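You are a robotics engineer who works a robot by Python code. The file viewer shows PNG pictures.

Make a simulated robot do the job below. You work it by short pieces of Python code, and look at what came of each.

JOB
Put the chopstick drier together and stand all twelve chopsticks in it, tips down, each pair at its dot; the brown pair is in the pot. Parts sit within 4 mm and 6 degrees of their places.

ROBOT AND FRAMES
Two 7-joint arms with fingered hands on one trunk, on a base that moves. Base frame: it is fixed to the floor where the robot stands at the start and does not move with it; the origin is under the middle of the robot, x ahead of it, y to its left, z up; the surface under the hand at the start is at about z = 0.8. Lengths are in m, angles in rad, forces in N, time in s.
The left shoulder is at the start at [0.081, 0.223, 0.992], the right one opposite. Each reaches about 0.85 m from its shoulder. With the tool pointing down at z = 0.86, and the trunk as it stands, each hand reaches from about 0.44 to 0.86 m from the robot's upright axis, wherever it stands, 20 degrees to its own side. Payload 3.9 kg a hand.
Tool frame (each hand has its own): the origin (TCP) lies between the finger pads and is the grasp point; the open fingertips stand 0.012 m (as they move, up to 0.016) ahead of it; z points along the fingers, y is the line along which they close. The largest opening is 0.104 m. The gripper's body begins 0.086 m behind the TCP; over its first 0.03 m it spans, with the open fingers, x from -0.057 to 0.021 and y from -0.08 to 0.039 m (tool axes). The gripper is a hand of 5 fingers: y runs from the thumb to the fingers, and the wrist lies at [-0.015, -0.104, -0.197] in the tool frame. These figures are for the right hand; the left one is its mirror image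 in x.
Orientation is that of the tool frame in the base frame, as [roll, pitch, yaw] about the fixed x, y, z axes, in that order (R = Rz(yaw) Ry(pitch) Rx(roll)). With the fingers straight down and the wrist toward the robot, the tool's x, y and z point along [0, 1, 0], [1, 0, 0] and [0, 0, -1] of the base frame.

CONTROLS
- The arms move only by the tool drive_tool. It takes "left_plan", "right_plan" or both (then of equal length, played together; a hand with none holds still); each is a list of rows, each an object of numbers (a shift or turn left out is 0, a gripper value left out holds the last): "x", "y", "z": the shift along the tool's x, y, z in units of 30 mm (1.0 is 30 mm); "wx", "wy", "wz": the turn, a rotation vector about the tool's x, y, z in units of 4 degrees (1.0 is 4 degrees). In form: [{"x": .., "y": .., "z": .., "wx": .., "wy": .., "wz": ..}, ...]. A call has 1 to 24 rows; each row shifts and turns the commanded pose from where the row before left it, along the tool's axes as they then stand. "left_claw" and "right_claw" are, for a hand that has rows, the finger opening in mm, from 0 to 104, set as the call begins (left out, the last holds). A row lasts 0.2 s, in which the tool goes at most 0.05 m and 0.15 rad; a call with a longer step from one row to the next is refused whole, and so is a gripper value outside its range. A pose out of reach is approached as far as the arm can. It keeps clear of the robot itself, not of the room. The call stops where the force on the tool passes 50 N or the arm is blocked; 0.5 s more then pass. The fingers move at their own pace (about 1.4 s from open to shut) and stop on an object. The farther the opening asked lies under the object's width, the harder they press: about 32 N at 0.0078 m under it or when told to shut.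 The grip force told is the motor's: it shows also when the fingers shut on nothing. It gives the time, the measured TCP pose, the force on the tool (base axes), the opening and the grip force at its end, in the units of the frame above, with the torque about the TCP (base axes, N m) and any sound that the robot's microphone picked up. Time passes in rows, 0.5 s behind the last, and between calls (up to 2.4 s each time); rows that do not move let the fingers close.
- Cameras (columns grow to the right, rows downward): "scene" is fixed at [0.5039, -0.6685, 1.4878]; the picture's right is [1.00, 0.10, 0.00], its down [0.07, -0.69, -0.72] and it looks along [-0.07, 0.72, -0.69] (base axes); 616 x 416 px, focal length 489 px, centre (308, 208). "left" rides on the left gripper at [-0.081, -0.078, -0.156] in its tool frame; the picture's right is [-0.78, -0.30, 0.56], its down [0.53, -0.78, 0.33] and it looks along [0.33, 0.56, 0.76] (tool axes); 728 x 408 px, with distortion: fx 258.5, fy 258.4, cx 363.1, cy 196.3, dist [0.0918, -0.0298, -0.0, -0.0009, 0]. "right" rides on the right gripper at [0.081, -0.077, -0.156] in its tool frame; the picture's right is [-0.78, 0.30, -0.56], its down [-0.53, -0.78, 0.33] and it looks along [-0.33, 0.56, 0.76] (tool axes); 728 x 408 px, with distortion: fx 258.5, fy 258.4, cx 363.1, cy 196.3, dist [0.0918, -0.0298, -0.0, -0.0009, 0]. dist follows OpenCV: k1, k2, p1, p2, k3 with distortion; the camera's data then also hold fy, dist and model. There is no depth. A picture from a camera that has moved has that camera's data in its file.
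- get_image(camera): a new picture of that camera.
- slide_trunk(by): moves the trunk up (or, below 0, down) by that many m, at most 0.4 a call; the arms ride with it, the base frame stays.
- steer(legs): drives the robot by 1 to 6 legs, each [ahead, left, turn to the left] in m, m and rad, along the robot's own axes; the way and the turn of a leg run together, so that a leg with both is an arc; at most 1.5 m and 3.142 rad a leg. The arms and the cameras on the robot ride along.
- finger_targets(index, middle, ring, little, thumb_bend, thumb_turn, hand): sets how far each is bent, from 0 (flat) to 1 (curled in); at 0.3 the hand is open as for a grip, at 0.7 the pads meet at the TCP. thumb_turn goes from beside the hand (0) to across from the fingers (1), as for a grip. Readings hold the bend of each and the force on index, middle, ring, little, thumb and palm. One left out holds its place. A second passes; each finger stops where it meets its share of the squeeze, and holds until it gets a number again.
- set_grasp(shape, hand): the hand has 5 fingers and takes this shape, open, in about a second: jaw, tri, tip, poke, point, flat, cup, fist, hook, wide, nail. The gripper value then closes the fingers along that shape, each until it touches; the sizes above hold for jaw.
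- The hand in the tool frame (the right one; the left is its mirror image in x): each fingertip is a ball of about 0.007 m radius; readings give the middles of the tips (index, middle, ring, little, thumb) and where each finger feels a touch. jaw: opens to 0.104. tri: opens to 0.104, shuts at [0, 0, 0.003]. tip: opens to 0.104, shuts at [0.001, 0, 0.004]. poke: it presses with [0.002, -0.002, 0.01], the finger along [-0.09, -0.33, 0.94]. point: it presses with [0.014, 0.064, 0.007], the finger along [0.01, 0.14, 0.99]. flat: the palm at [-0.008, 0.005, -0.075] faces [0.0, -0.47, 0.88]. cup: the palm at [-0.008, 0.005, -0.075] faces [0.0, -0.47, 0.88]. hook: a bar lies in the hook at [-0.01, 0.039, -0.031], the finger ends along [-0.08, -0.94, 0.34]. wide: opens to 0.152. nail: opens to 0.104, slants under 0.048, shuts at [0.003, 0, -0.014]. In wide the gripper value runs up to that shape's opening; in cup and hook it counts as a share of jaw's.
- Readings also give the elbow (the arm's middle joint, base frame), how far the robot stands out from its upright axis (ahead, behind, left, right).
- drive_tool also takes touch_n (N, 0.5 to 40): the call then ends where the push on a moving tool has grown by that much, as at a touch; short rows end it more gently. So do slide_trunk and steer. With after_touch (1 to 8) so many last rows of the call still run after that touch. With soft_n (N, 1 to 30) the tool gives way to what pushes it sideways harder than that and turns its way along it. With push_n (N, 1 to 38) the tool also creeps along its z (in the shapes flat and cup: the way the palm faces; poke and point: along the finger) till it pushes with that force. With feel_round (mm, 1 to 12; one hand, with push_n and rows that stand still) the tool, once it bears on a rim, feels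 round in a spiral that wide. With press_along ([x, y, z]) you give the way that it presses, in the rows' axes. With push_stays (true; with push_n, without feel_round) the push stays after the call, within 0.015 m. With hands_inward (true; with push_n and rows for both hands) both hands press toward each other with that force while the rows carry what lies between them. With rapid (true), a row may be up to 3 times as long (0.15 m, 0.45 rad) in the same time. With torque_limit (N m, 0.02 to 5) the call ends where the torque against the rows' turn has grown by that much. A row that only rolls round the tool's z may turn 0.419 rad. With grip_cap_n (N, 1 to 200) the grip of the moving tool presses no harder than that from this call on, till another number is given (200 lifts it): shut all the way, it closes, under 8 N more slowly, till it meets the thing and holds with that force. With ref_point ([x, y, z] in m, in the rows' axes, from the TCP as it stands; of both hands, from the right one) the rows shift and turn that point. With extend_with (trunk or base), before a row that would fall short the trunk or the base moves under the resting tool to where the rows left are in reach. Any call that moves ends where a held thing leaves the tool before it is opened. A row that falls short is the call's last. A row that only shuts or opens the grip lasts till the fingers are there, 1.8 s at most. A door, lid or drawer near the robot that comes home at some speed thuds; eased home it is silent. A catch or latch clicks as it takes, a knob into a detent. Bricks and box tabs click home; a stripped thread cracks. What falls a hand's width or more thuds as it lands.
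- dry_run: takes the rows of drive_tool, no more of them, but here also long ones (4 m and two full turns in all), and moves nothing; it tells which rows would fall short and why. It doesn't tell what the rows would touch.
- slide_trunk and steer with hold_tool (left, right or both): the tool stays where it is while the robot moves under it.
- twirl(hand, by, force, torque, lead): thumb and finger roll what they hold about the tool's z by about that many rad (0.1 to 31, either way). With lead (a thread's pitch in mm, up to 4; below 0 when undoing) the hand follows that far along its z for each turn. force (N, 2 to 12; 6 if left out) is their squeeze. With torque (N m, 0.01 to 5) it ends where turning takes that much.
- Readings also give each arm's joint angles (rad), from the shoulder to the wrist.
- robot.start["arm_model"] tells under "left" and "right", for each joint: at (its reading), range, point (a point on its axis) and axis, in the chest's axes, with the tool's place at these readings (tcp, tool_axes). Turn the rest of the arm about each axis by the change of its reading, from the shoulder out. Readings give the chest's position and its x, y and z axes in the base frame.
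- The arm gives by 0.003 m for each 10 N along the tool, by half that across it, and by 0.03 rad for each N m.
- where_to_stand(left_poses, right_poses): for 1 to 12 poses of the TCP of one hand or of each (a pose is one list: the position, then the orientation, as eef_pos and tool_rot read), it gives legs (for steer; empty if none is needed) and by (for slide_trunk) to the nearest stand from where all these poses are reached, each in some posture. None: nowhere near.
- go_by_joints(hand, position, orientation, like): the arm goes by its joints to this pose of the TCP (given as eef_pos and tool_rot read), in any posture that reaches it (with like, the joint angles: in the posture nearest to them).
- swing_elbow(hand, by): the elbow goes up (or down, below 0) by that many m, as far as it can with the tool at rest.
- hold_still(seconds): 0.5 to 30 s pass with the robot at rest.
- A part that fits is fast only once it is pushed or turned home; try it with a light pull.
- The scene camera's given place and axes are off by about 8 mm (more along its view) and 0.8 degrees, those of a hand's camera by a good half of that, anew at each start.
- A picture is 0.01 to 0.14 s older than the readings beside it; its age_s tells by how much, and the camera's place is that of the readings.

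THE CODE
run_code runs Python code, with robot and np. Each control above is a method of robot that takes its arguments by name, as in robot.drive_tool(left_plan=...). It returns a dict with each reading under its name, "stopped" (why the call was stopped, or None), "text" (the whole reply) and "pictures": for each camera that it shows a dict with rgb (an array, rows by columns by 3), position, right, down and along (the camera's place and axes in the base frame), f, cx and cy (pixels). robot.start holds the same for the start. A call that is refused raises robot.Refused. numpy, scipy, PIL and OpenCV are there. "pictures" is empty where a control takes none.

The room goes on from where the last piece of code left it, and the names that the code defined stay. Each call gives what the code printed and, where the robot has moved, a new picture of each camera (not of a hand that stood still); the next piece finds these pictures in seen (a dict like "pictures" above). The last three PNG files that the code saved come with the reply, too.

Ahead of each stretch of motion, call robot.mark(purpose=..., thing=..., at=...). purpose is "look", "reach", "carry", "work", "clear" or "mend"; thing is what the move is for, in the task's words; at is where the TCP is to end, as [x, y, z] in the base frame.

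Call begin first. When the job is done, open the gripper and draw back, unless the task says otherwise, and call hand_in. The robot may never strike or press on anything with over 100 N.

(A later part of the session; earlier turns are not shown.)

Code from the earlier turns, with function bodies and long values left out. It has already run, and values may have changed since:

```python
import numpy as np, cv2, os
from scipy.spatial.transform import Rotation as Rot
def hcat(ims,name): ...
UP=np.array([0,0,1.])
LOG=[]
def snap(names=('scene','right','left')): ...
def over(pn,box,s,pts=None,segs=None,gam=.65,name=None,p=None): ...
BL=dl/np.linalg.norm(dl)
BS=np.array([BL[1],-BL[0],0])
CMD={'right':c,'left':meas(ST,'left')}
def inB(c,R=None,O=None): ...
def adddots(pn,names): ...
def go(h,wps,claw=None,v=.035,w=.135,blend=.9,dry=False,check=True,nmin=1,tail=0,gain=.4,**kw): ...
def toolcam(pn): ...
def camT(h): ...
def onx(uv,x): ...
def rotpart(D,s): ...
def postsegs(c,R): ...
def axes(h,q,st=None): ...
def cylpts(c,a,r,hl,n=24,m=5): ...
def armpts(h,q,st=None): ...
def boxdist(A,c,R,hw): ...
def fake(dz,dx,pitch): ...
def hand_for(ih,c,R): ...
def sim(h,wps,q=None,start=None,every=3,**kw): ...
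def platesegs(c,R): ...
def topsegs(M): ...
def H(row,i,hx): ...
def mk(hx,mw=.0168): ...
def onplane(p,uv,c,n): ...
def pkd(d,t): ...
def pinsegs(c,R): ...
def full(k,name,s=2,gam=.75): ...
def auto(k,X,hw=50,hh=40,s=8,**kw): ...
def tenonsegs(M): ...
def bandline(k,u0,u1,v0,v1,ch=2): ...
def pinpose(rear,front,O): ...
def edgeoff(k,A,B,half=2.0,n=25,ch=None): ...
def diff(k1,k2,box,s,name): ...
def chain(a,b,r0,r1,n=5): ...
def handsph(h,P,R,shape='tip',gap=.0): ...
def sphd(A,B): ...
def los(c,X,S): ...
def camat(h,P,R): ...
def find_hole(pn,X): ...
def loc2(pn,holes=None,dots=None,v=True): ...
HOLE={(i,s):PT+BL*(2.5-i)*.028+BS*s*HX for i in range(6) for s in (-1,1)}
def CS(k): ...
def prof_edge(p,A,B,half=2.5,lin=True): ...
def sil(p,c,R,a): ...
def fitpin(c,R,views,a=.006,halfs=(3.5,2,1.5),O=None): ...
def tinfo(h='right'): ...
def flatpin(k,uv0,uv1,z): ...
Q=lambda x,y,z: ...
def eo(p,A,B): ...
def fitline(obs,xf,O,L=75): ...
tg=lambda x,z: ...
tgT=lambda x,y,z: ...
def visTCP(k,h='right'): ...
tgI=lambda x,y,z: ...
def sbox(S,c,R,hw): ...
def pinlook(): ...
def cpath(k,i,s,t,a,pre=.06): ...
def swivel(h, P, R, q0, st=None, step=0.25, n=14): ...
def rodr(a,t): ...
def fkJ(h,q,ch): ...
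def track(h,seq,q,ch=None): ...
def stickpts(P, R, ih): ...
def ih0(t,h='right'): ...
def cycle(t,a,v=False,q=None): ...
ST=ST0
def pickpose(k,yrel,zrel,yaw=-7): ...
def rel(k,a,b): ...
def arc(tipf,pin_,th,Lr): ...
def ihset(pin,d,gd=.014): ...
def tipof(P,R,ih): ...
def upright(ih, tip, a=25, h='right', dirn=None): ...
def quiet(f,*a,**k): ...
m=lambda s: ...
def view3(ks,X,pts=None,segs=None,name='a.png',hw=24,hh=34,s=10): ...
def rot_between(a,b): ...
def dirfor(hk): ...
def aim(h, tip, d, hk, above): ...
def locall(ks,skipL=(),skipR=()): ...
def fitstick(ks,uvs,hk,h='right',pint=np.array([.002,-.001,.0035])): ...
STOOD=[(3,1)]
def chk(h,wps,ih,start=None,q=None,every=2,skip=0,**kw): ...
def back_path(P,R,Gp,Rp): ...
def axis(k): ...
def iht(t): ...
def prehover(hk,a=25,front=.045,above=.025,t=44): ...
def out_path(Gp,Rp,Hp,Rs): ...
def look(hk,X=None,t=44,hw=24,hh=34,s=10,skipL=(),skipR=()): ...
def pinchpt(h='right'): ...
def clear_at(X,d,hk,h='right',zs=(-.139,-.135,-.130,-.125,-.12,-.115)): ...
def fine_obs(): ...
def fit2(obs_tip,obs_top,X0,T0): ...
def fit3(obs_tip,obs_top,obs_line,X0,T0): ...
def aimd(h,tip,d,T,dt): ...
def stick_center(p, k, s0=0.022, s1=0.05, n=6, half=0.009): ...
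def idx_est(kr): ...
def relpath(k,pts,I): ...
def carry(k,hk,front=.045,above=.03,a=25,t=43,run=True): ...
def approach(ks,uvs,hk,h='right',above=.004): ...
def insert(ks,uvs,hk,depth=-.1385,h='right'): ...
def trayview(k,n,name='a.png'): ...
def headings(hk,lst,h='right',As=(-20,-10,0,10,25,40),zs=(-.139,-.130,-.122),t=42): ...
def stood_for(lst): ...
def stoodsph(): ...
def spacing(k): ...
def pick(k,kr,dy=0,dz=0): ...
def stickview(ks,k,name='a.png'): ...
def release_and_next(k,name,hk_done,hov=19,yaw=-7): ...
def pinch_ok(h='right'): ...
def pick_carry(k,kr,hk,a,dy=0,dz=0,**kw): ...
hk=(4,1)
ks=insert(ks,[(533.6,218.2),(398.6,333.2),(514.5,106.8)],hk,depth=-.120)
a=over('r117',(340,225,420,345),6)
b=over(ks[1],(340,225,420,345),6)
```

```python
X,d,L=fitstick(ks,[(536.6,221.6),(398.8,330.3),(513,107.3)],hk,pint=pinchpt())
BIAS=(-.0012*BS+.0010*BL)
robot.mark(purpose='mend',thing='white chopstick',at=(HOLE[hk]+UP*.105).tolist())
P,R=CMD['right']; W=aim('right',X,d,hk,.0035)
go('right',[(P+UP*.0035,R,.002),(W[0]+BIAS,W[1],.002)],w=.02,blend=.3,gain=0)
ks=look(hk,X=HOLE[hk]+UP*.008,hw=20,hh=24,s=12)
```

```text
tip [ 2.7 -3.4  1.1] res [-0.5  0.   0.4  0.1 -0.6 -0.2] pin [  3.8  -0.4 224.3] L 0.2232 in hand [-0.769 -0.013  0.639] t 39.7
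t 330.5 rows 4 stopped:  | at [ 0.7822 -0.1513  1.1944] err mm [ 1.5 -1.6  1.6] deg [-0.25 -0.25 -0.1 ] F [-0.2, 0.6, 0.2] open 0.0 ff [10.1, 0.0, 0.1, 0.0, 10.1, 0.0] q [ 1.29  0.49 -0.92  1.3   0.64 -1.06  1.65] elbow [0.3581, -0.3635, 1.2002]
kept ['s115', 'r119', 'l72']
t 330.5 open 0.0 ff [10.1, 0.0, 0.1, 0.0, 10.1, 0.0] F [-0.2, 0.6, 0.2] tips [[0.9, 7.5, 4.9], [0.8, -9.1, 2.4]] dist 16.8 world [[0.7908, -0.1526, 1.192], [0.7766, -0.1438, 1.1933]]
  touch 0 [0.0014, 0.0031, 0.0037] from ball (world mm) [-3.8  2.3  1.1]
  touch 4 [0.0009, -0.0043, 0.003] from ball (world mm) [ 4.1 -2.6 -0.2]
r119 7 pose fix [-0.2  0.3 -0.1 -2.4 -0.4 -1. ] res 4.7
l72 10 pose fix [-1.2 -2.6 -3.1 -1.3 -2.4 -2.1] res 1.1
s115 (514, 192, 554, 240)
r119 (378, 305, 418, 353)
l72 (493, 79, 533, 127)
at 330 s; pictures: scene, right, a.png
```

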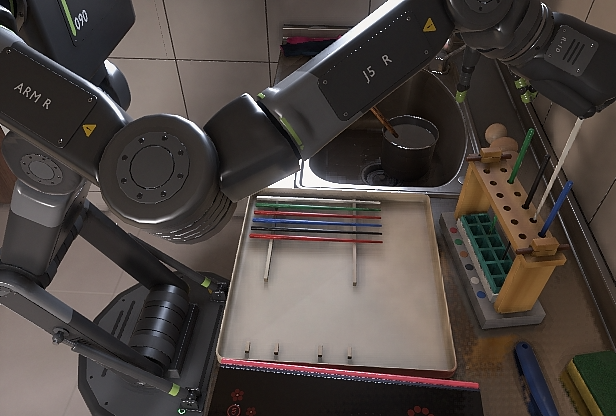

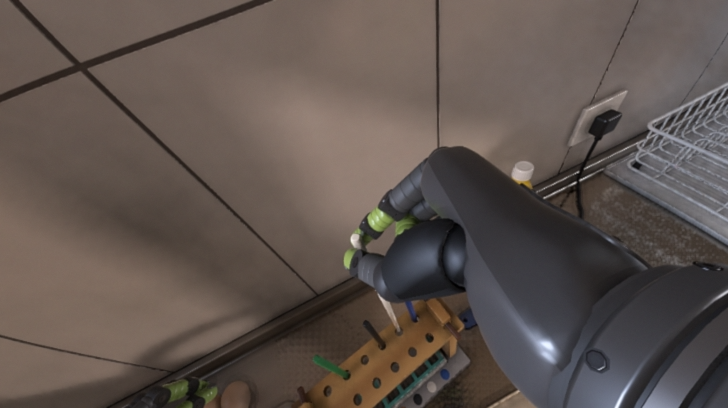

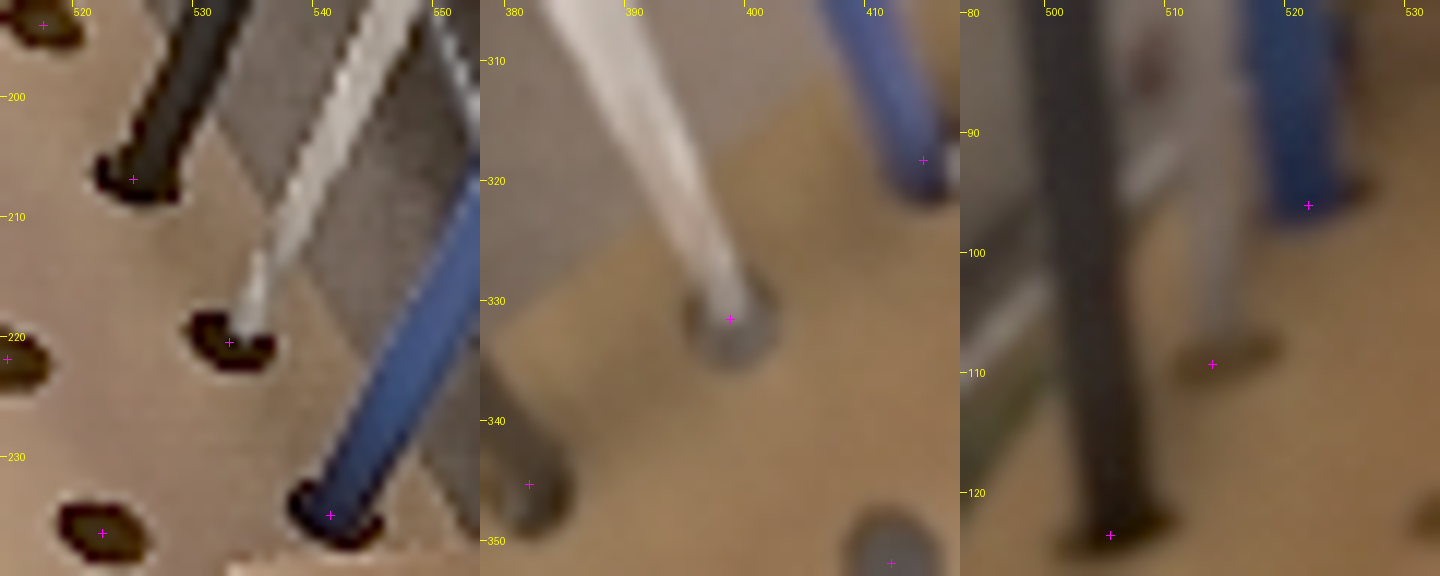

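```python
def insert(ks,uvs,hk,depth=-.1385,h='right',bias=None):
    bias=BIAS if bias is None else bias
    X,d,L=fitstick(ks,uvs,hk,h=h,pint=pinchpt(h)); clear_at(X,d,hk,h)
    o=inB(X,O=HOLE[hk]); assert np.hypot(o[0],o[1])<4.5 and o[2]>1.5
    W1=aim(h,X,d,hk,min(.003,o[2]/1e3-.0003)); W2=aim(h,X,d,hk,-.001); W2b=aim(h,X,d,hk,-.009); W3=aim(h,X,d,hk,depth+.008); W4=aim(h,X,d,hk,depth)
    S=handsph(h,*W4,gap=.017); assert sphd(S,stoodsph())>.004
    r=go(h,[(W1[0]+bias,W1[1],.0015),(W2[0]+bias*1.2,W2[1],.002),(W2b[0]+bias,W2b[1],.003)],w=.03,blend=.3,touch_n=2.0,gain=0)
    if not r['stopped'] and r[h+'_force'][2]<2:
        go(h,[(*W3,.018),(*W4,.007)],w=.04,blend=.7)
    ks=snap(); tinfo(h)
    a=over(ks[0],(440,110,600,330),4,p=CS(ks[0])); b=over(ks[2],(430,0,620,280),3) if h=='right' else full(ks[1],None,s=1); hcat([a,b],'a.png'); return ks
robot.mark(purpose='carry',thing='white chopstick',at=(HOLE[hk]+UP*.105).tolist())
ks=insert(ks,[(534.1,219.7),(399,331.2),(514.6,106.8)],hk,depth=-.119)
```

```text
tip [-0.4 -0.7  2.8] res [-0.4 -0.1  0.1 -0.2 -0.1  0. ] pin [  0.1  -0.1 229. ] L 0.2262 in hand [-0.767 -0.014  0.641] t 39.9
{-0.139: -5.6, -0.135: -3.3, -0.13: -0.5, -0.125: 2.4, -0.12: 5.2, -0.115: 8.2}
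t 332.1 rows 7 stopped: stopped in row 5 (right hand): the force on the tool changed by as much as was asked; the commanded pose now l | at [ 0.782  -0.1504  1.1918] err mm [ 0.5 -2.  10.8] deg [ 0.45 -0.27  0.11] F [0.9, 0.2, 1.2] open 0.0 ff [10.3, 0.0, 0.0, 0.0, 10.3, 0.1] q [ 1.29  0.48 -0.92  1.29  0.65 -1.06  1.65] elbow [0.3603, -0.3619, 1.1971]
kept ['s116', 'r120', 'l73']
t 332.1 open 0.0 ff [10.3, 0.0, 0.0, 0.0, 10.3, 0.1] F [0.9, 0.2, 1.2] tips [[0.9, 7.5, 4.9], [0.8, -9.1, 2.4]] dist 16.8 world [[0.7906, -0.1517, 1.1893], [0.7763, -0.1429, 1.1909]]
  touch 0 [0.001, 0.0024, 0.0045] from ball (world mm) [-4.1  3.   0.3]
  touch 4 [0.0005, -0.0043, 0.0023] from ball (world mm) [ 3.6 -3.2 -0.2]
at 332 s; pictures: scene, right, a.png
```

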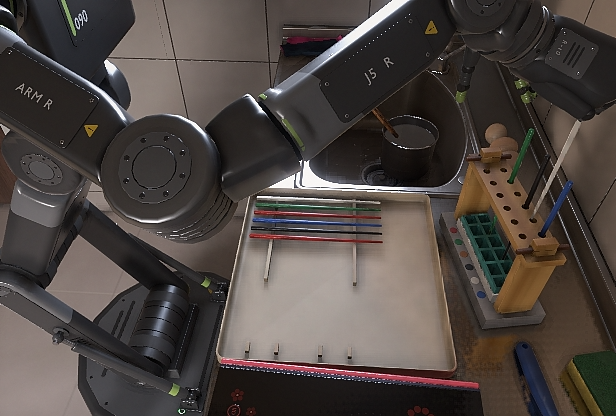

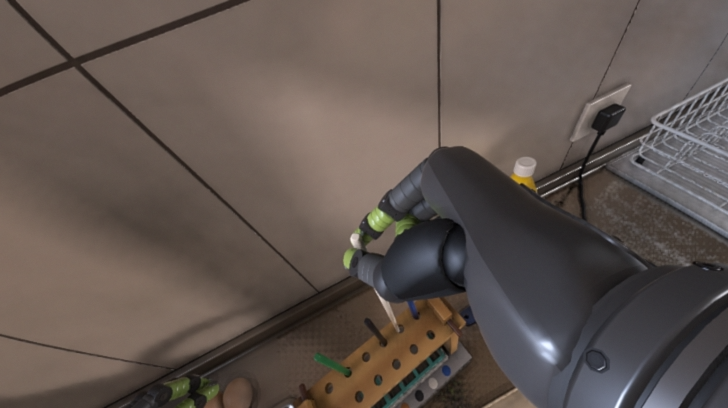

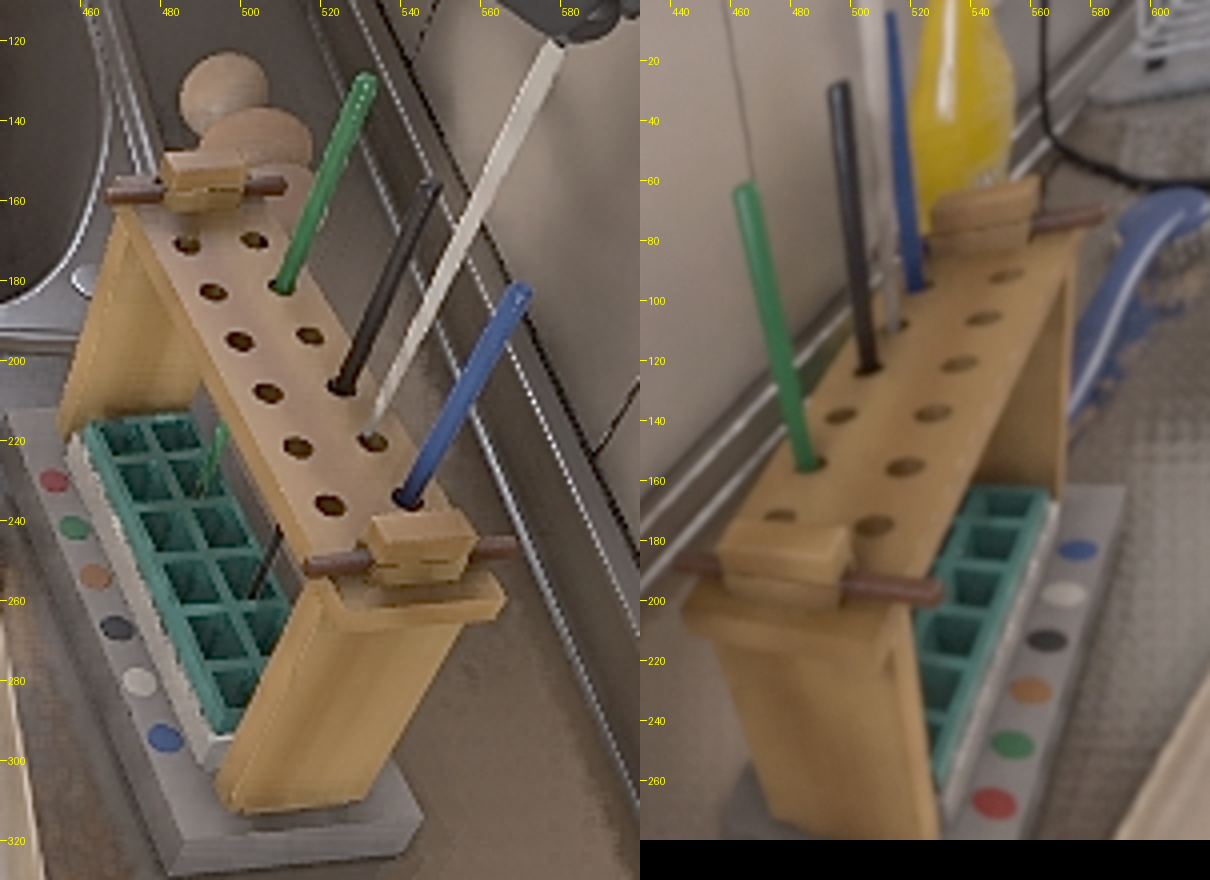

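```python
locall(ks,STOOD+[hk],STOOD+[hk])
view3(ks,HOLE[hk]+UP*.003,pts=HOLE,hw=14,hh=16,s=17)
for k in ('r117','r118','r119',ks[1]):
    Pv,Rv=visTCP(k); print(k,inB(Pv,O=HOLE[hk]),np.degrees(Rot.from_matrix(Rv@visTCP('r117')[1].T).as_rotvec()).round(2))
for l in LOG[-5:]: print(l['time'],l['right_joint angles'],l['right_force'])
```

```text
r120 8 pose fix [-0.6  0.2 -1.  -1.4 -1.3 -2. ] res 4.2
l73 11 pose fix [-0.9 -2.9 -3.9 -1.1 -2.3 -2.4] res 2.8
s116 (519, 203, 547, 235)
r120 (385, 311, 413, 343)
l73 (499, 90, 527, 122)
r117 [  0.8  -1.5 231.5] [0. 0. 0.]
r118 [  1.4  -2.7 226. ] [ 0.03 -0.34  0.02]
r119 [ -2.3  -2.4 230.7] [ 0.56 -0.33 -0.12]
r120 [ -0.7  -1.4 225.2] [ 1.05  0.28 -0.05]
325.6 [1.307, 0.592, -0.908, 1.52, 0.686, -1.222, 1.698] [0.6, 0.7, -0.5]
327.9 [1.306, 0.482, -0.935, 1.278, 0.649, -1.059, 1.642] [-0.5, -0.5, 0.6]
329.5 [1.292, 0.485, -0.932, 1.285, 0.637, -1.047, 1.648] [-0.7, -0.3, 0.9]
330.5 [1.29, 0.492, -0.925, 1.299, 0.642, -1.056, 1.651] [-0.2, 0.6, 0.2]
332.1 [1.286, 0.485, -0.92, 1.288, 0.649, -1.056, 1.649] [0.9, 0.2, 1.2]
at 332 s; pictures: a.png
```

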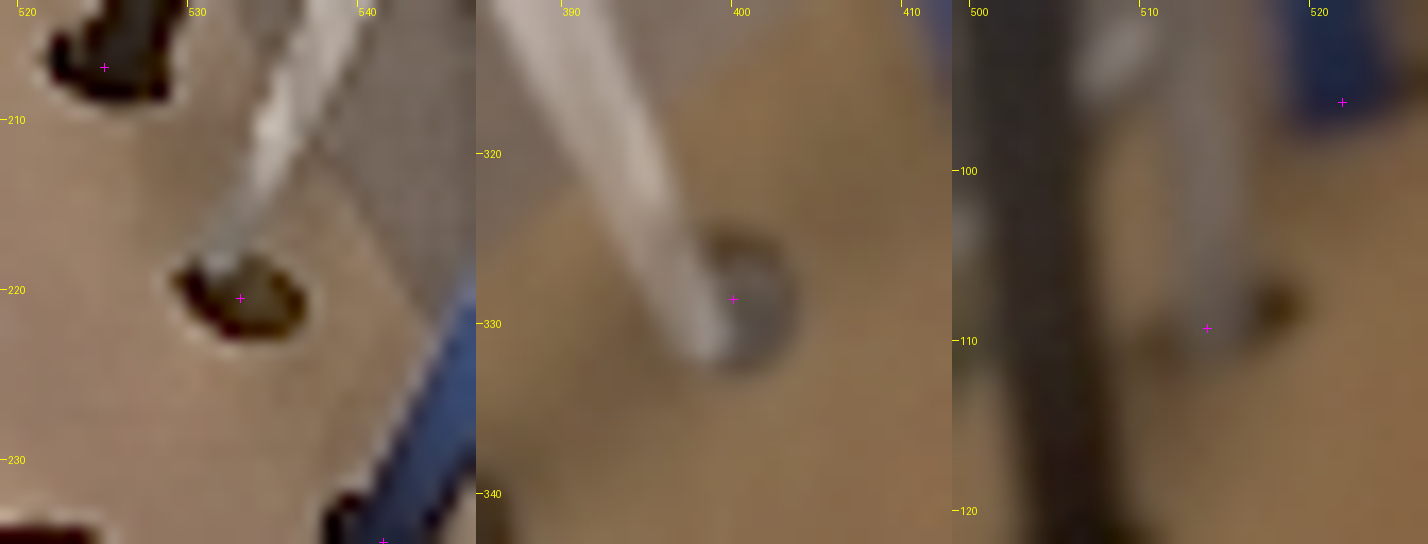

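```python
X,d,L=fitstick(ks,[(531.8,218.8),(398.7,331.5),(514.5,110.5)],hk,pint=pinchpt())
robot.mark(purpose='mend',thing='white chopstick',at=(HOLE[hk]+UP*.105).tolist())
P,R=CMD['right']; lat=(HOLE[hk]-X)*[1,1,0]*.9
go('right',[(P+UP*.003+lat*.4,R,.002),(P+UP*.003+lat,R,.002)],blend=.3,gain=0)
ks=look(hk,X=HOLE[hk]+UP*.003,hw=14,hh=16,s=17)
```

```text
tip [-1.4  3.4  0.5] res [-0.5 -0.1  0.  -0.4 -0.1 -0. ] pin [  1.6   0.9 223.5] L 0.2231 in hand [-0.768 -0.018  0.641] t 39.8
t 333.1 rows 4 stopped:  | at [ 0.7822 -0.1502  1.1937] err mm [-1.2  0.9 -1.1] deg [ 0.25 -0.16 -0.05] F [0.2, -0.1, 0.6] open 0.0 ff [10.2, 0.0, 0.0, 0.0, 10.2, 0.0] q [ 1.29  0.48 -0.92  1.28  0.66 -1.06  1.64] elbow [0.3567, -0.3582, 1.2022]
kept ['s117', 'r121', 'l74']
t 333.1 open 0.0 ff [10.2, 0.0, 0.0, 0.0, 10.2, 0.0] F [0.2, -0.1, 0.6] tips [[0.9, 7.5, 4.9], [0.8, -9.1, 2.4]] dist 16.8 world [[0.7908, -0.1515, 1.1912], [0.7766, -0.1427, 1.1928]]
  touch 0 [0.0007, 0.0029, 0.0044] from ball (world mm) [-3.9  2.5  0.2]
  touch 4 [0.0009, -0.0038, 0.0038] from ball (world mm) [ 4.9 -2.4 -0.8]
r121 8 pose fix [-0.3 -0.4 -0.3 -0.9 -0.2 -1.4] res 5.0
l74 10 pose fix [-1.1 -2.6 -3.1 -1.3 -2.4 -2. ] res 1.2
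s117 (519, 203, 547, 235)
r121 (385, 313, 413, 345)
l74 (499, 91, 527, 123)
at 333 s; pictures: scene, right, a.png
```

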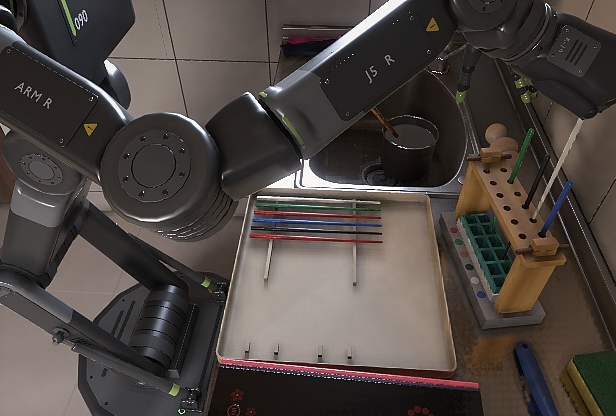

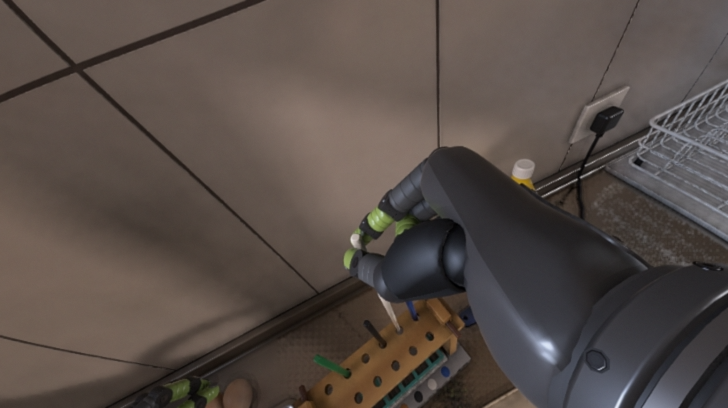

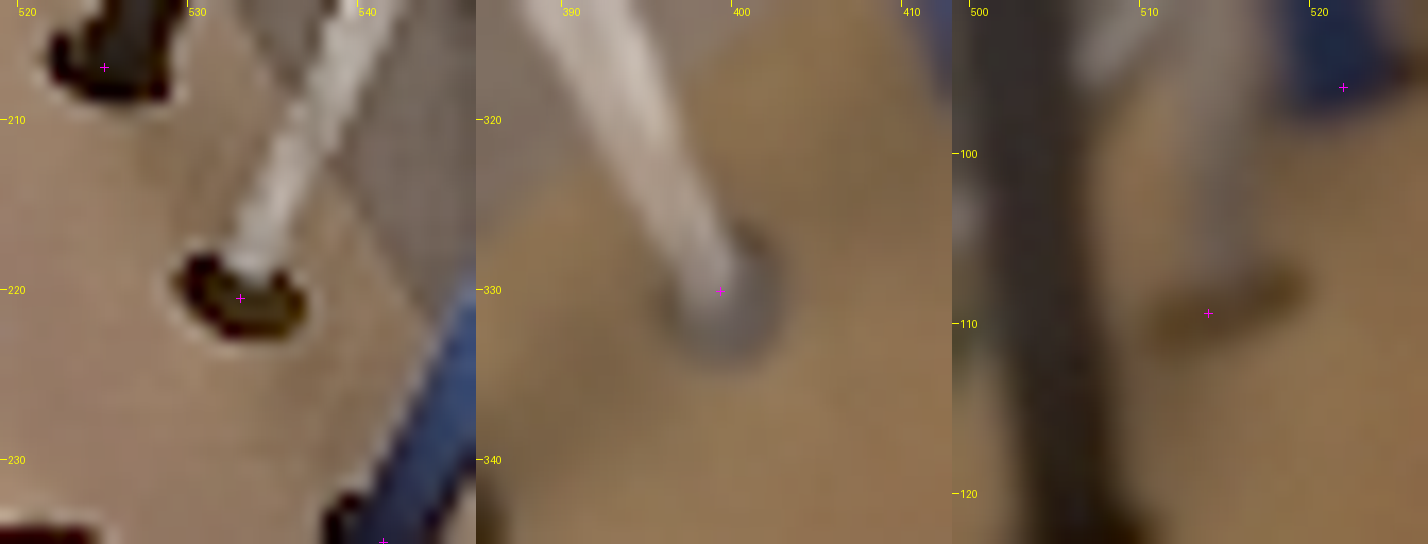

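```python
def insert(ks,uvs,hk,depth=-.1385,h='right',tol=1.4):
    X,d,L=fitstick(ks,uvs,hk,h=h,pint=pinchpt(h)); clear_at(X,d,hk,h)
    o=inB(X,O=HOLE[hk]); assert np.hypot(o[0],o[1])<4.5 and o[2]>1.2
    P,R=CMD[h]; lat=(HOLE[hk]-X)*[1,1,0]; n=np.linalg.norm(lat)*1e3; lat=lat*(0 if n<tol else (n-.7)/n)
    W3=aim(h,X,d,hk,depth+.008); W4=aim(h,X,d,hk,depth)
    S=handsph(h,*W4,gap=.017); assert sphd(S,stoodsph())>.004
    wps=([(P+lat,R,.0015)] if n>=tol else [])+[(P+lat-UP*(o[2]/1e3+.008),R,.0025)]
    r=go(h,wps,blend=.2,touch_n=2.0,gain=0)
    if not r['stopped'] and r[h+'_force'][2]<2:
        go(h,[(*W3,.018),(*W4,.007)],w=.04,blend=.7)
    ks=snap(); tinfo(h)
    a=over(ks[0],(440,110,600,330),4,p=CS(ks[0])); b=over(ks[2],(430,0,620,280),3) if h=='right' else full(ks[1],None,s=1); hcat([a,b],'a.png'); return ks
robot.mark(purpose='carry',thing='white chopstick',at=(HOLE[hk]+UP*.105).tolist())
ks=insert(ks,[(533.5,219.2),(399,330.7),(515,107.3)],hk,depth=-.119)
```

```text
tip [-1.   0.4  2.9] res [-0.5 -0.1  0.3 -0.2 -0.3 -0. ] pin [  1.8  -1.3 227.8] L 0.2249 in hand [-0.768 -0.012  0.64 ] t 39.8
{-0.139: -4.0, -0.135: -1.3, -0.13: 0.8, -0.125: 4.2, -0.12: 6.5, -0.115: 9.8}
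t 334.5 rows 5 stopped:  | at [ 0.7818 -0.1515  1.1821] err mm [-1.6 -0.4 -1.8] deg [ 0.25 -0.16 -0.05] F [0.4, -0.7, 0.0] open 0.0 ff [10.1, 0.1, 0.1, 0.0, 10.1, 0.0] q [ 1.27  0.49 -0.92  1.29  0.64 -1.04  1.65] elbow [0.3565, -0.3642, 1.1958]
t 336.6 rows 9 stopped:  | at [ 0.782  -0.1511  1.0712] err mm [-0.5 -1.1 -1.8] deg [ 0.15 -0.07 -0.15] F [0.7, 0.3, -1.2] open 0.0 ff [10.1, 0.0, 0.1, 0.0, 10.1, 0.1] q [ 1.09  0.48 -0.95  1.26  0.5  -0.86  1.72] elbow [0.3364, -0.3612, 1.1394]
kept ['s118', 'r122', 'l75']
t 336.6 open 0.0 ff [10.1, 0.0, 0.1, 0.0, 10.1, 0.1] F [0.7, 0.3, -1.2] tips [[0.9, 7.5, 4.9], [0.8, -9.1, 2.4]] dist 16.8 world [[0.7906, -0.1524, 1.0688], [0.7764, -0.1436, 1.0702]]
  touch 0 [0.0008, 0.0028, 0.0042] from ball (world mm) [-4.   2.5  0.4]
  touch 4 [0.001, -0.0041, 0.0035] from ball (world mm) [ 4.5 -2.4 -0.5]
at 337 s; pictures: scene, right, a.png
```

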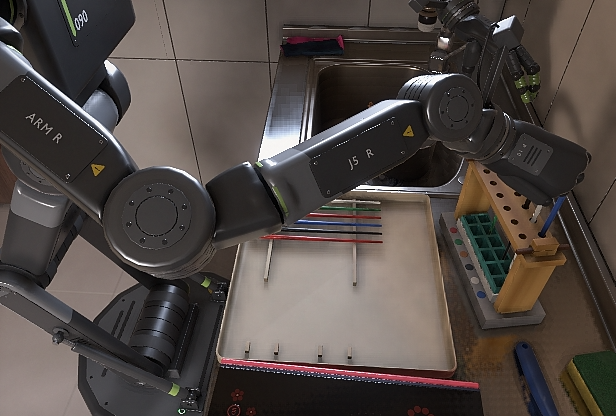

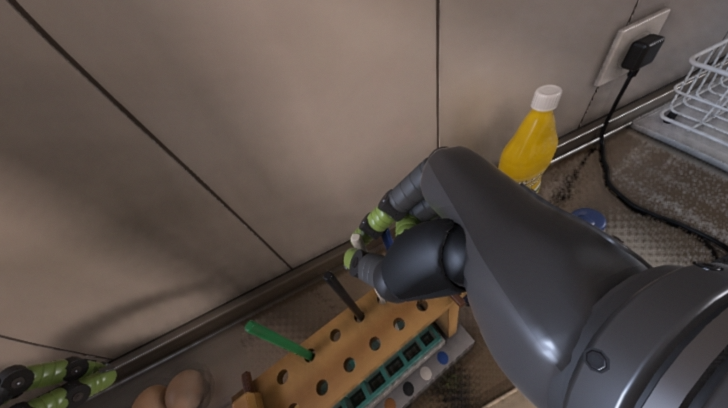

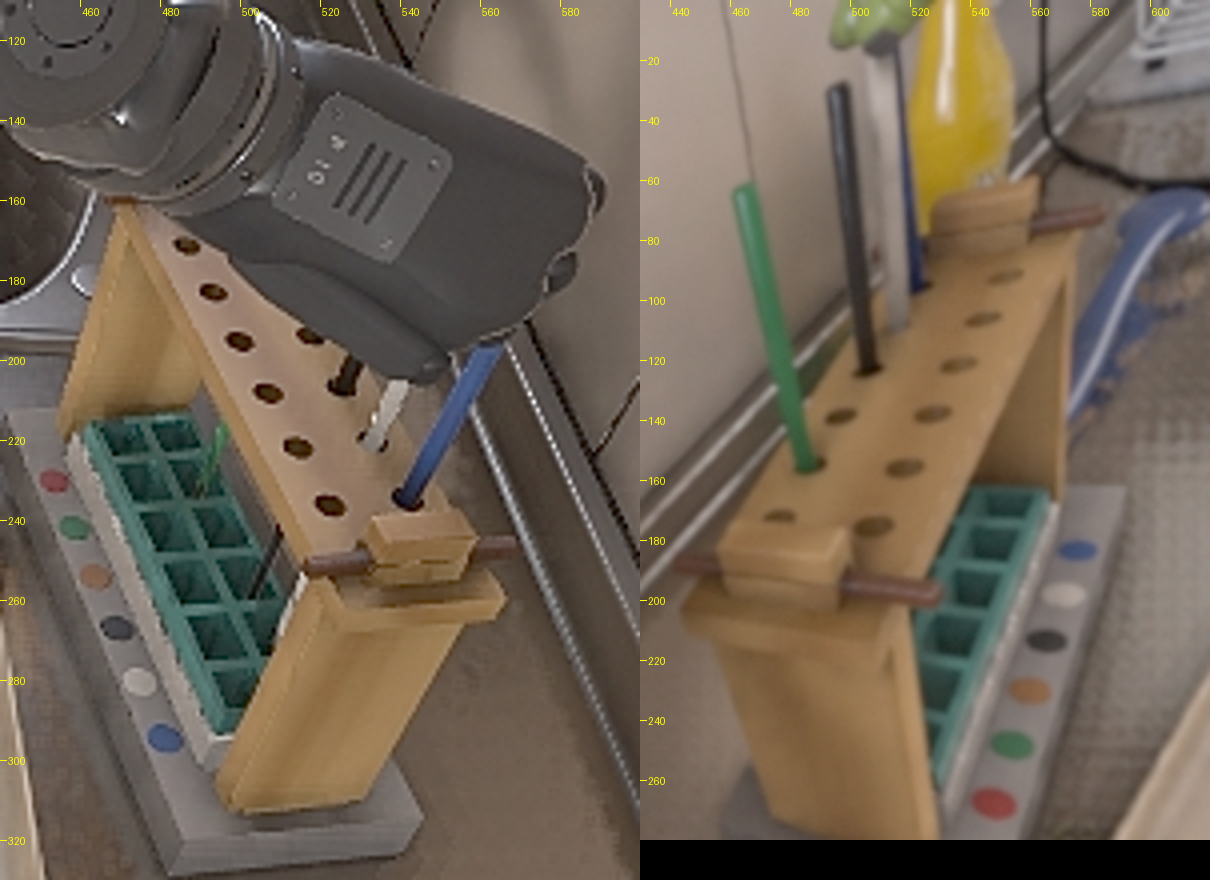

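```python
ks=release_and_next(5,'white',(4,1))
```

```text
t 338.2 stopped: None open 0.0146 grip 0.0 ff [0.0, 0.1, 0.0, 0.0, 0.0, 0.0] F [0.5, 0.6, 0.0] 
  tips [[-0.0008, 0.0148, 0.0044], [-0.0086, -0.0039, -0.0493], [0.0, -0.0164, 0.0028]] {}
0 [ 0.779 -0.153  1.079] tip None [ 1.09  0.49 -0.95  1.27  0.51 -0.87  1.71] el [ 0.34 -0.36  1.14] e 0.000
20 [ 0.355 -0.092  0.839] tip None [ 0.72  0.91 -1.79  2.22 -0.34 -0.76  0.34] el [ 0.21 -0.47  1.1 ] e 0.000
rows 21 maxstep 0.17 err 0.000 {'hand-tray': -0.002, 'hand-hob': 0.201, 'hand-drier': 0.092, 'hand-tenL': 0.148, 'hand-tenR': 0.072, 'hand-other': 0.201, 'hand-stood': 0.023}
t 343.4 rows 21 stopped:  | at [ 0.3552 -0.0917  0.8377] err mm [-0.1  0.6 -0.9] deg [ 0.28 -0.07  0.23] F [-0.5, 0.5, -0.6] open 0.0146 ff [0.0, 0.0, 0.0, 0.0, 0.0, 0.1] q [ 0.72  0.91 -1.78  2.22 -0.35 -0.75  0.34] elbow [0.2088, -0.4692, 1.1016]
kept ['s119', 'r123', 'l76']
t 343.4 open 0.0146 ff [0.0, 0.0, 0.0, 0.0, 0.0, 0.1] F [-0.5, 0.5, -0.6] tips [[-0.8, 14.8, 4.4], [0.0, -16.4, 2.8]] dist 31.3 world [[0.3599, -0.0772, 0.8349], [0.3556, -0.1082, 0.8355]]
s119 (228, 201, 288, 273) 10
r123 (290, 191, 390, 281) 8
index (along,left,up): vis [16.4  7.1 17.4] read [17.9  9.2 18.1] cmd [17.9  8.8 18.7]
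l76 11 pose fix [-3.1 -2.1 -1.9  0.2 -3.4 -1.2] res 6.6
at 343 s; pictures: scene, right, a.png, b.png
```

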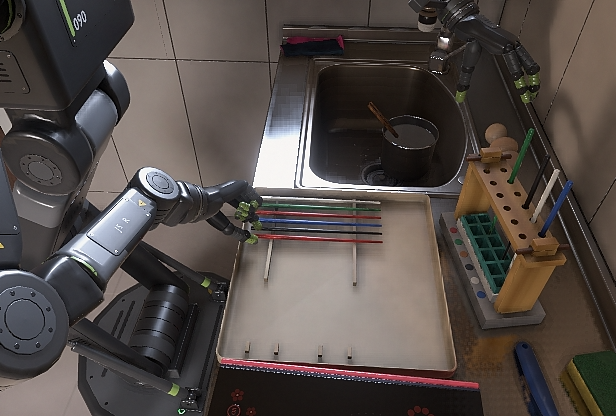

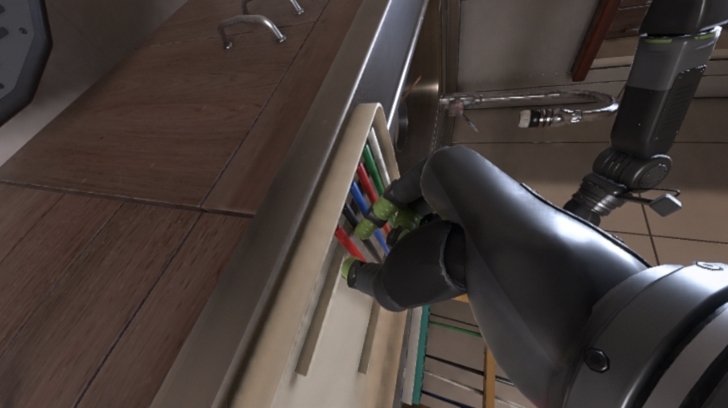

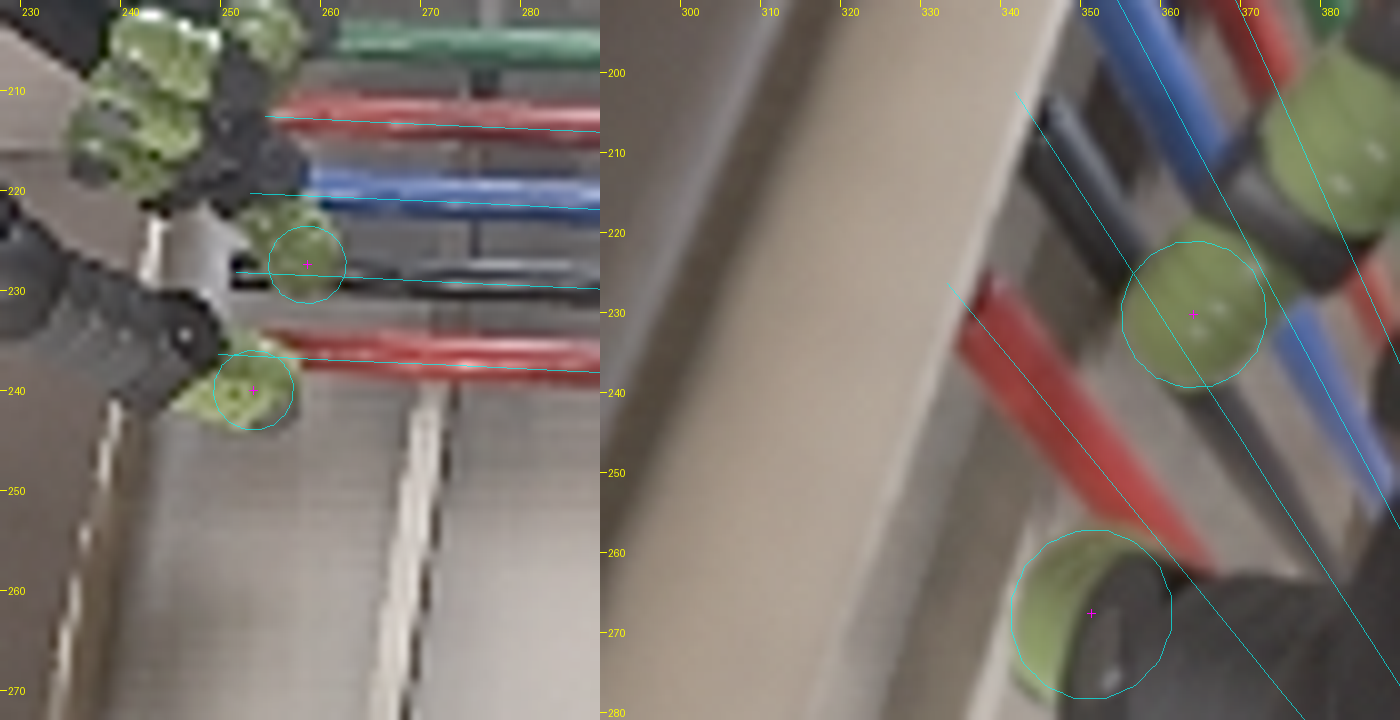

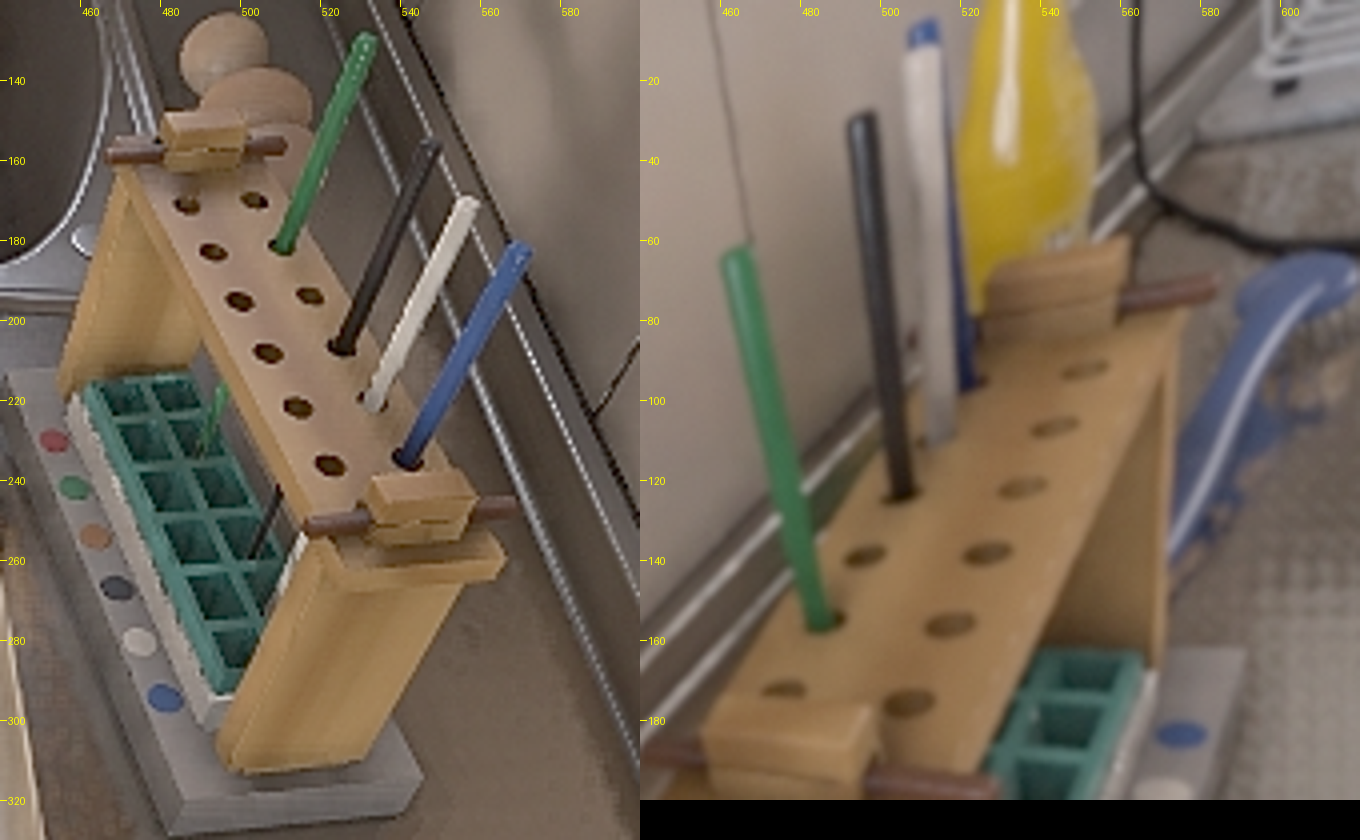

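```python
hk=(0,1); ks=pick_carry(5,ks[1],hk,40,dy=-.7)
```

```text
spacing 20.326276046757968
index now [15.6  7.9 17.5]
t 344.9 rows 6 stopped:  | at [ 0.3559 -0.0968  0.8209] err mm [1.1 0.4 0.1] deg [ 0.17 -0.04  0.14] F [0.8, -0.8, -0.6] open 0.0146 ff [0.1, 0.1, 0.0, 0.1, 0.0, 0.0] q [ 0.68  0.91 -1.77  2.17 -0.4  -0.7   0.37] elbow [0.2027, -0.4704, 1.0967]
t 346.5 stopped: None open 0.0032 grip 9.9 ff [8.5, 0.0, 0.0, 0.0, 8.8, 0.1] F [0.9, -0.8, 1.4] 
  tips [[0.0017, 0.0071, 0.0046], [-0.0076, -0.0035, -0.0546], [0.0012, -0.0087, 0.0034]] {'right_touch': [[0.0011, 0.0043, 0.0039], None, None, None, [0.0013, -0.0028, 0.0037]]}
t 346.5 open 0.0032 ff [8.5, 0.0, 0.0, 0.0, 8.8, 0.1] F [0.9, -0.8, 1.4] tips [[1.7, 7.1, 4.6], [1.2, -8.7, 3.4]] dist 15.9 world [[0.3581, -0.0897, 0.8166], [0.3565, -0.1055, 0.8178]]
  touch 0 [0.0011, 0.0043, 0.0039] from ball (world mm) [-0.2 -2.8  0.9]
  touch 4 [0.0013, -0.0028, 0.0037] from ball (world mm) [ 0.6  5.9 -0.3]
kept ['s120', 'r124']
s120 (228, 201, 288, 273) 10
r124 (311, 189, 411, 279) 8
index (along,left,up): vis [14.  -3.7 -0.7] read [15.7 -3.2 -0.2] cmd [15.1 -3.5 -0.5]
every row is in reach
0 [ 0.356 -0.097  0.826] tip [ 0.581 -0.119  0.814] [ 0.7   0.92 -1.78  2.18 -0.38 -0.71  0.36] el [ 0.2  -0.47  1.1 ] e 0.000
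20 [ 0.713 -0.05   1.222] tip [ 0.715 -0.046  0.995] [ 1.28  0.33 -0.88  1.52  0.48 -1.39  1.8 ] el [ 0.37 -0.31  1.19] e 0.000
rows 21 maxstep 0.14 err 0.000 {'hand-tray': -0.015, 'hand-hob': 0.19, 'hand-drier': 0.218, 'hand-tenL': 0.198, 'hand-tenR': 0.238, 'hand-other': 0.156, 'hand-stood': 0.154, 'st-tray': -0.015, 'st-hob': 0.168, 'st-drier': 0.028, 'st-tenL': 0.022, 'st-tenR': 0.094, 'st-other': 0.132, 'st-wall': 0.205, 'st-stood': 0.043}
t 351.3 rows 21 stopped:  | at [ 0.7125 -0.0477  1.2212] err mm [-0.7  2.1 -1. ] deg [-0.28 -0.01 -0.01] F [0.6, 0.7, -0.5] open 0.0033 ff [8.7, 0.1, 0.0, 0.0, 8.7, 0.0] q [ 1.27  0.34 -0.89  1.54  0.47 -1.4   1.81] elbow [0.3765, -0.3156, 1.1892]
kept ['s121', 'r125', 'l77']
t 351.3 open 0.0033 ff [8.7, 0.1, 0.0, 0.0, 8.7, 0.0] F [0.6, 0.7, -0.5] tips [[3.5, 7.6, 3.7], [0.3, -8.5, 2.9]] dist 16.4 world [[0.7216, -0.0485, 1.2214], [0.7073, -0.0406, 1.2194]]
  touch 0 [0.0017, 0.0041, 0.0033] from ball (world mm) [-3.7  1.  -1.1]
  touch 4 [0.002, -0.0027, 0.0025] from ball (world mm) [ 5.  -2.9  1.6]
r125 6 pose fix [ 0.6 -0.1 -0.4 -0.6  0.3 -0.2] res 1.4
l77 10 pose fix [-1.2 -2.6 -3.7 -0.4 -2.9 -2.7] res 2.6
s121 (450, 117, 510, 197)
r125 (361, 288, 421, 368)
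l77 (498, 111, 558, 191)
at 351 s; pictures: scene, right, b.png, a.png
```

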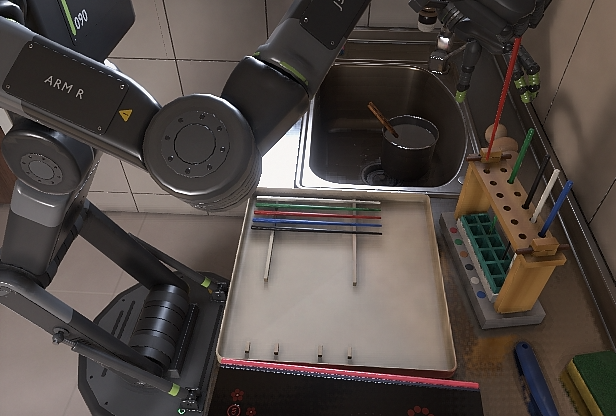

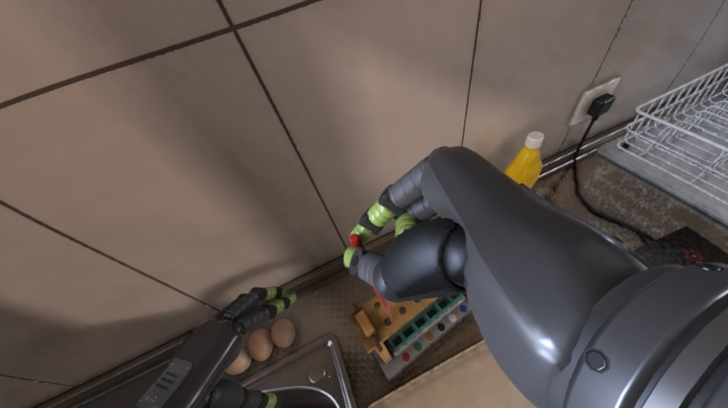

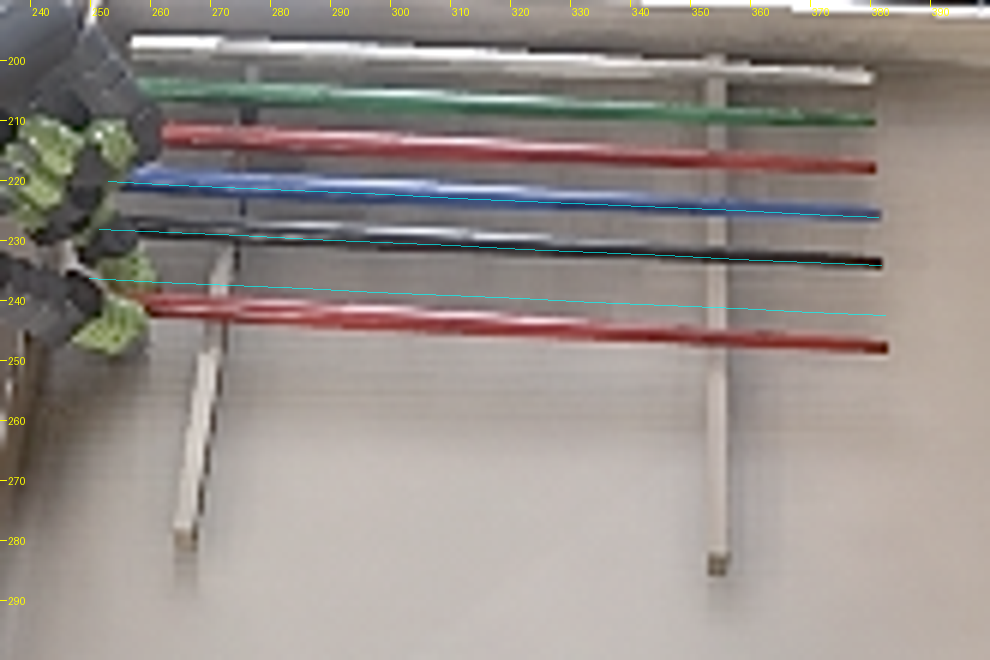

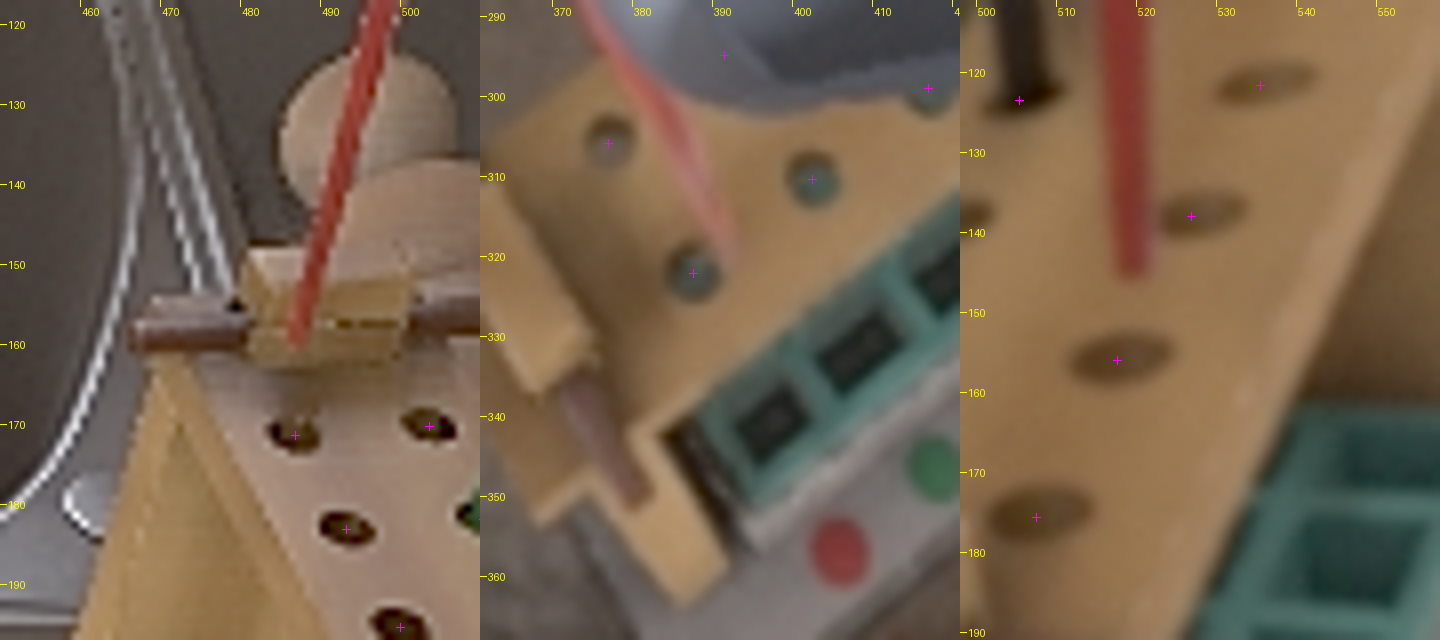

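```python
def approach(ks,uvs,hk,h='right',above=.0035):
    X,d,L=fitstick(ks,uvs,hk,h=h,pint=pinchpt(h))
    W0=aim(h,X,d,hk,.024); W=aim(h,X,d,hk,above)
    go(h,[(*W0,.018),(*W,.006)],w=.04,blend=.45)
    return look(hk,X=HOLE[hk]+UP*.004,hw=14,hh=18,s=17)
ks=approach(ks,[(486.8,160),(392.6,320.8),(519.8,145.5)],hk)
```

```text
tip [-37.9  -5.4  29.4] res [-0.1 -0.2 -0.2 -0.5  0.2  0.2] pin [-44.7   1.3 254.6] L 0.2255 in hand [-0.736  0.028  0.677] t 42.6
t 353.7 rows 7 stopped:  | at [ 0.7601 -0.0405  1.1964] err mm [0.6 0.5 0.3] deg [-0.04  0.24  0.15] F [0.3, -0.5, -0.7] open 0.0025 ff [9.0, 0.0, 0.1, 0.1, 8.9, 0.0] q [ 1.3   0.25 -0.9   1.28  0.51 -1.26  1.75] elbow [0.3828, -0.2929, 1.1955]
kept ['s122', 'r126', 'l78']
t 353.7 open 0.0025 ff [9.0, 0.0, 0.1, 0.1, 8.9, 0.0] F [0.3, -0.5, -0.7] tips [[3.5, 7.6, 3.7], [1.8, -8.2, 3.1]] dist 15.9 world [[0.7692, -0.0412, 1.1961], [0.7558, -0.0326, 1.1959]]
  touch 0 [0.0027, 0.0042, 0.0041] from ball (world mm) [-2.8  1.9 -0.7]
  touch 4 [0.0023, -0.0027, 0.0021] from ball (world mm) [ 4.1 -3.8  0.8]
r126 8 pose fix [ 2.1 -1.3 -0.5 -1.8  0.8 -0.7] res 7.8
l78 11 pose fix [-1.  -3.  -3.9 -0.4 -2.9 -2.8] res 2.6
s122 (490, 150, 518, 186)
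r126 (378, 301, 406, 337)
l78 (461, 152, 489, 188)
at 354 s; pictures: scene, right, a.png
```

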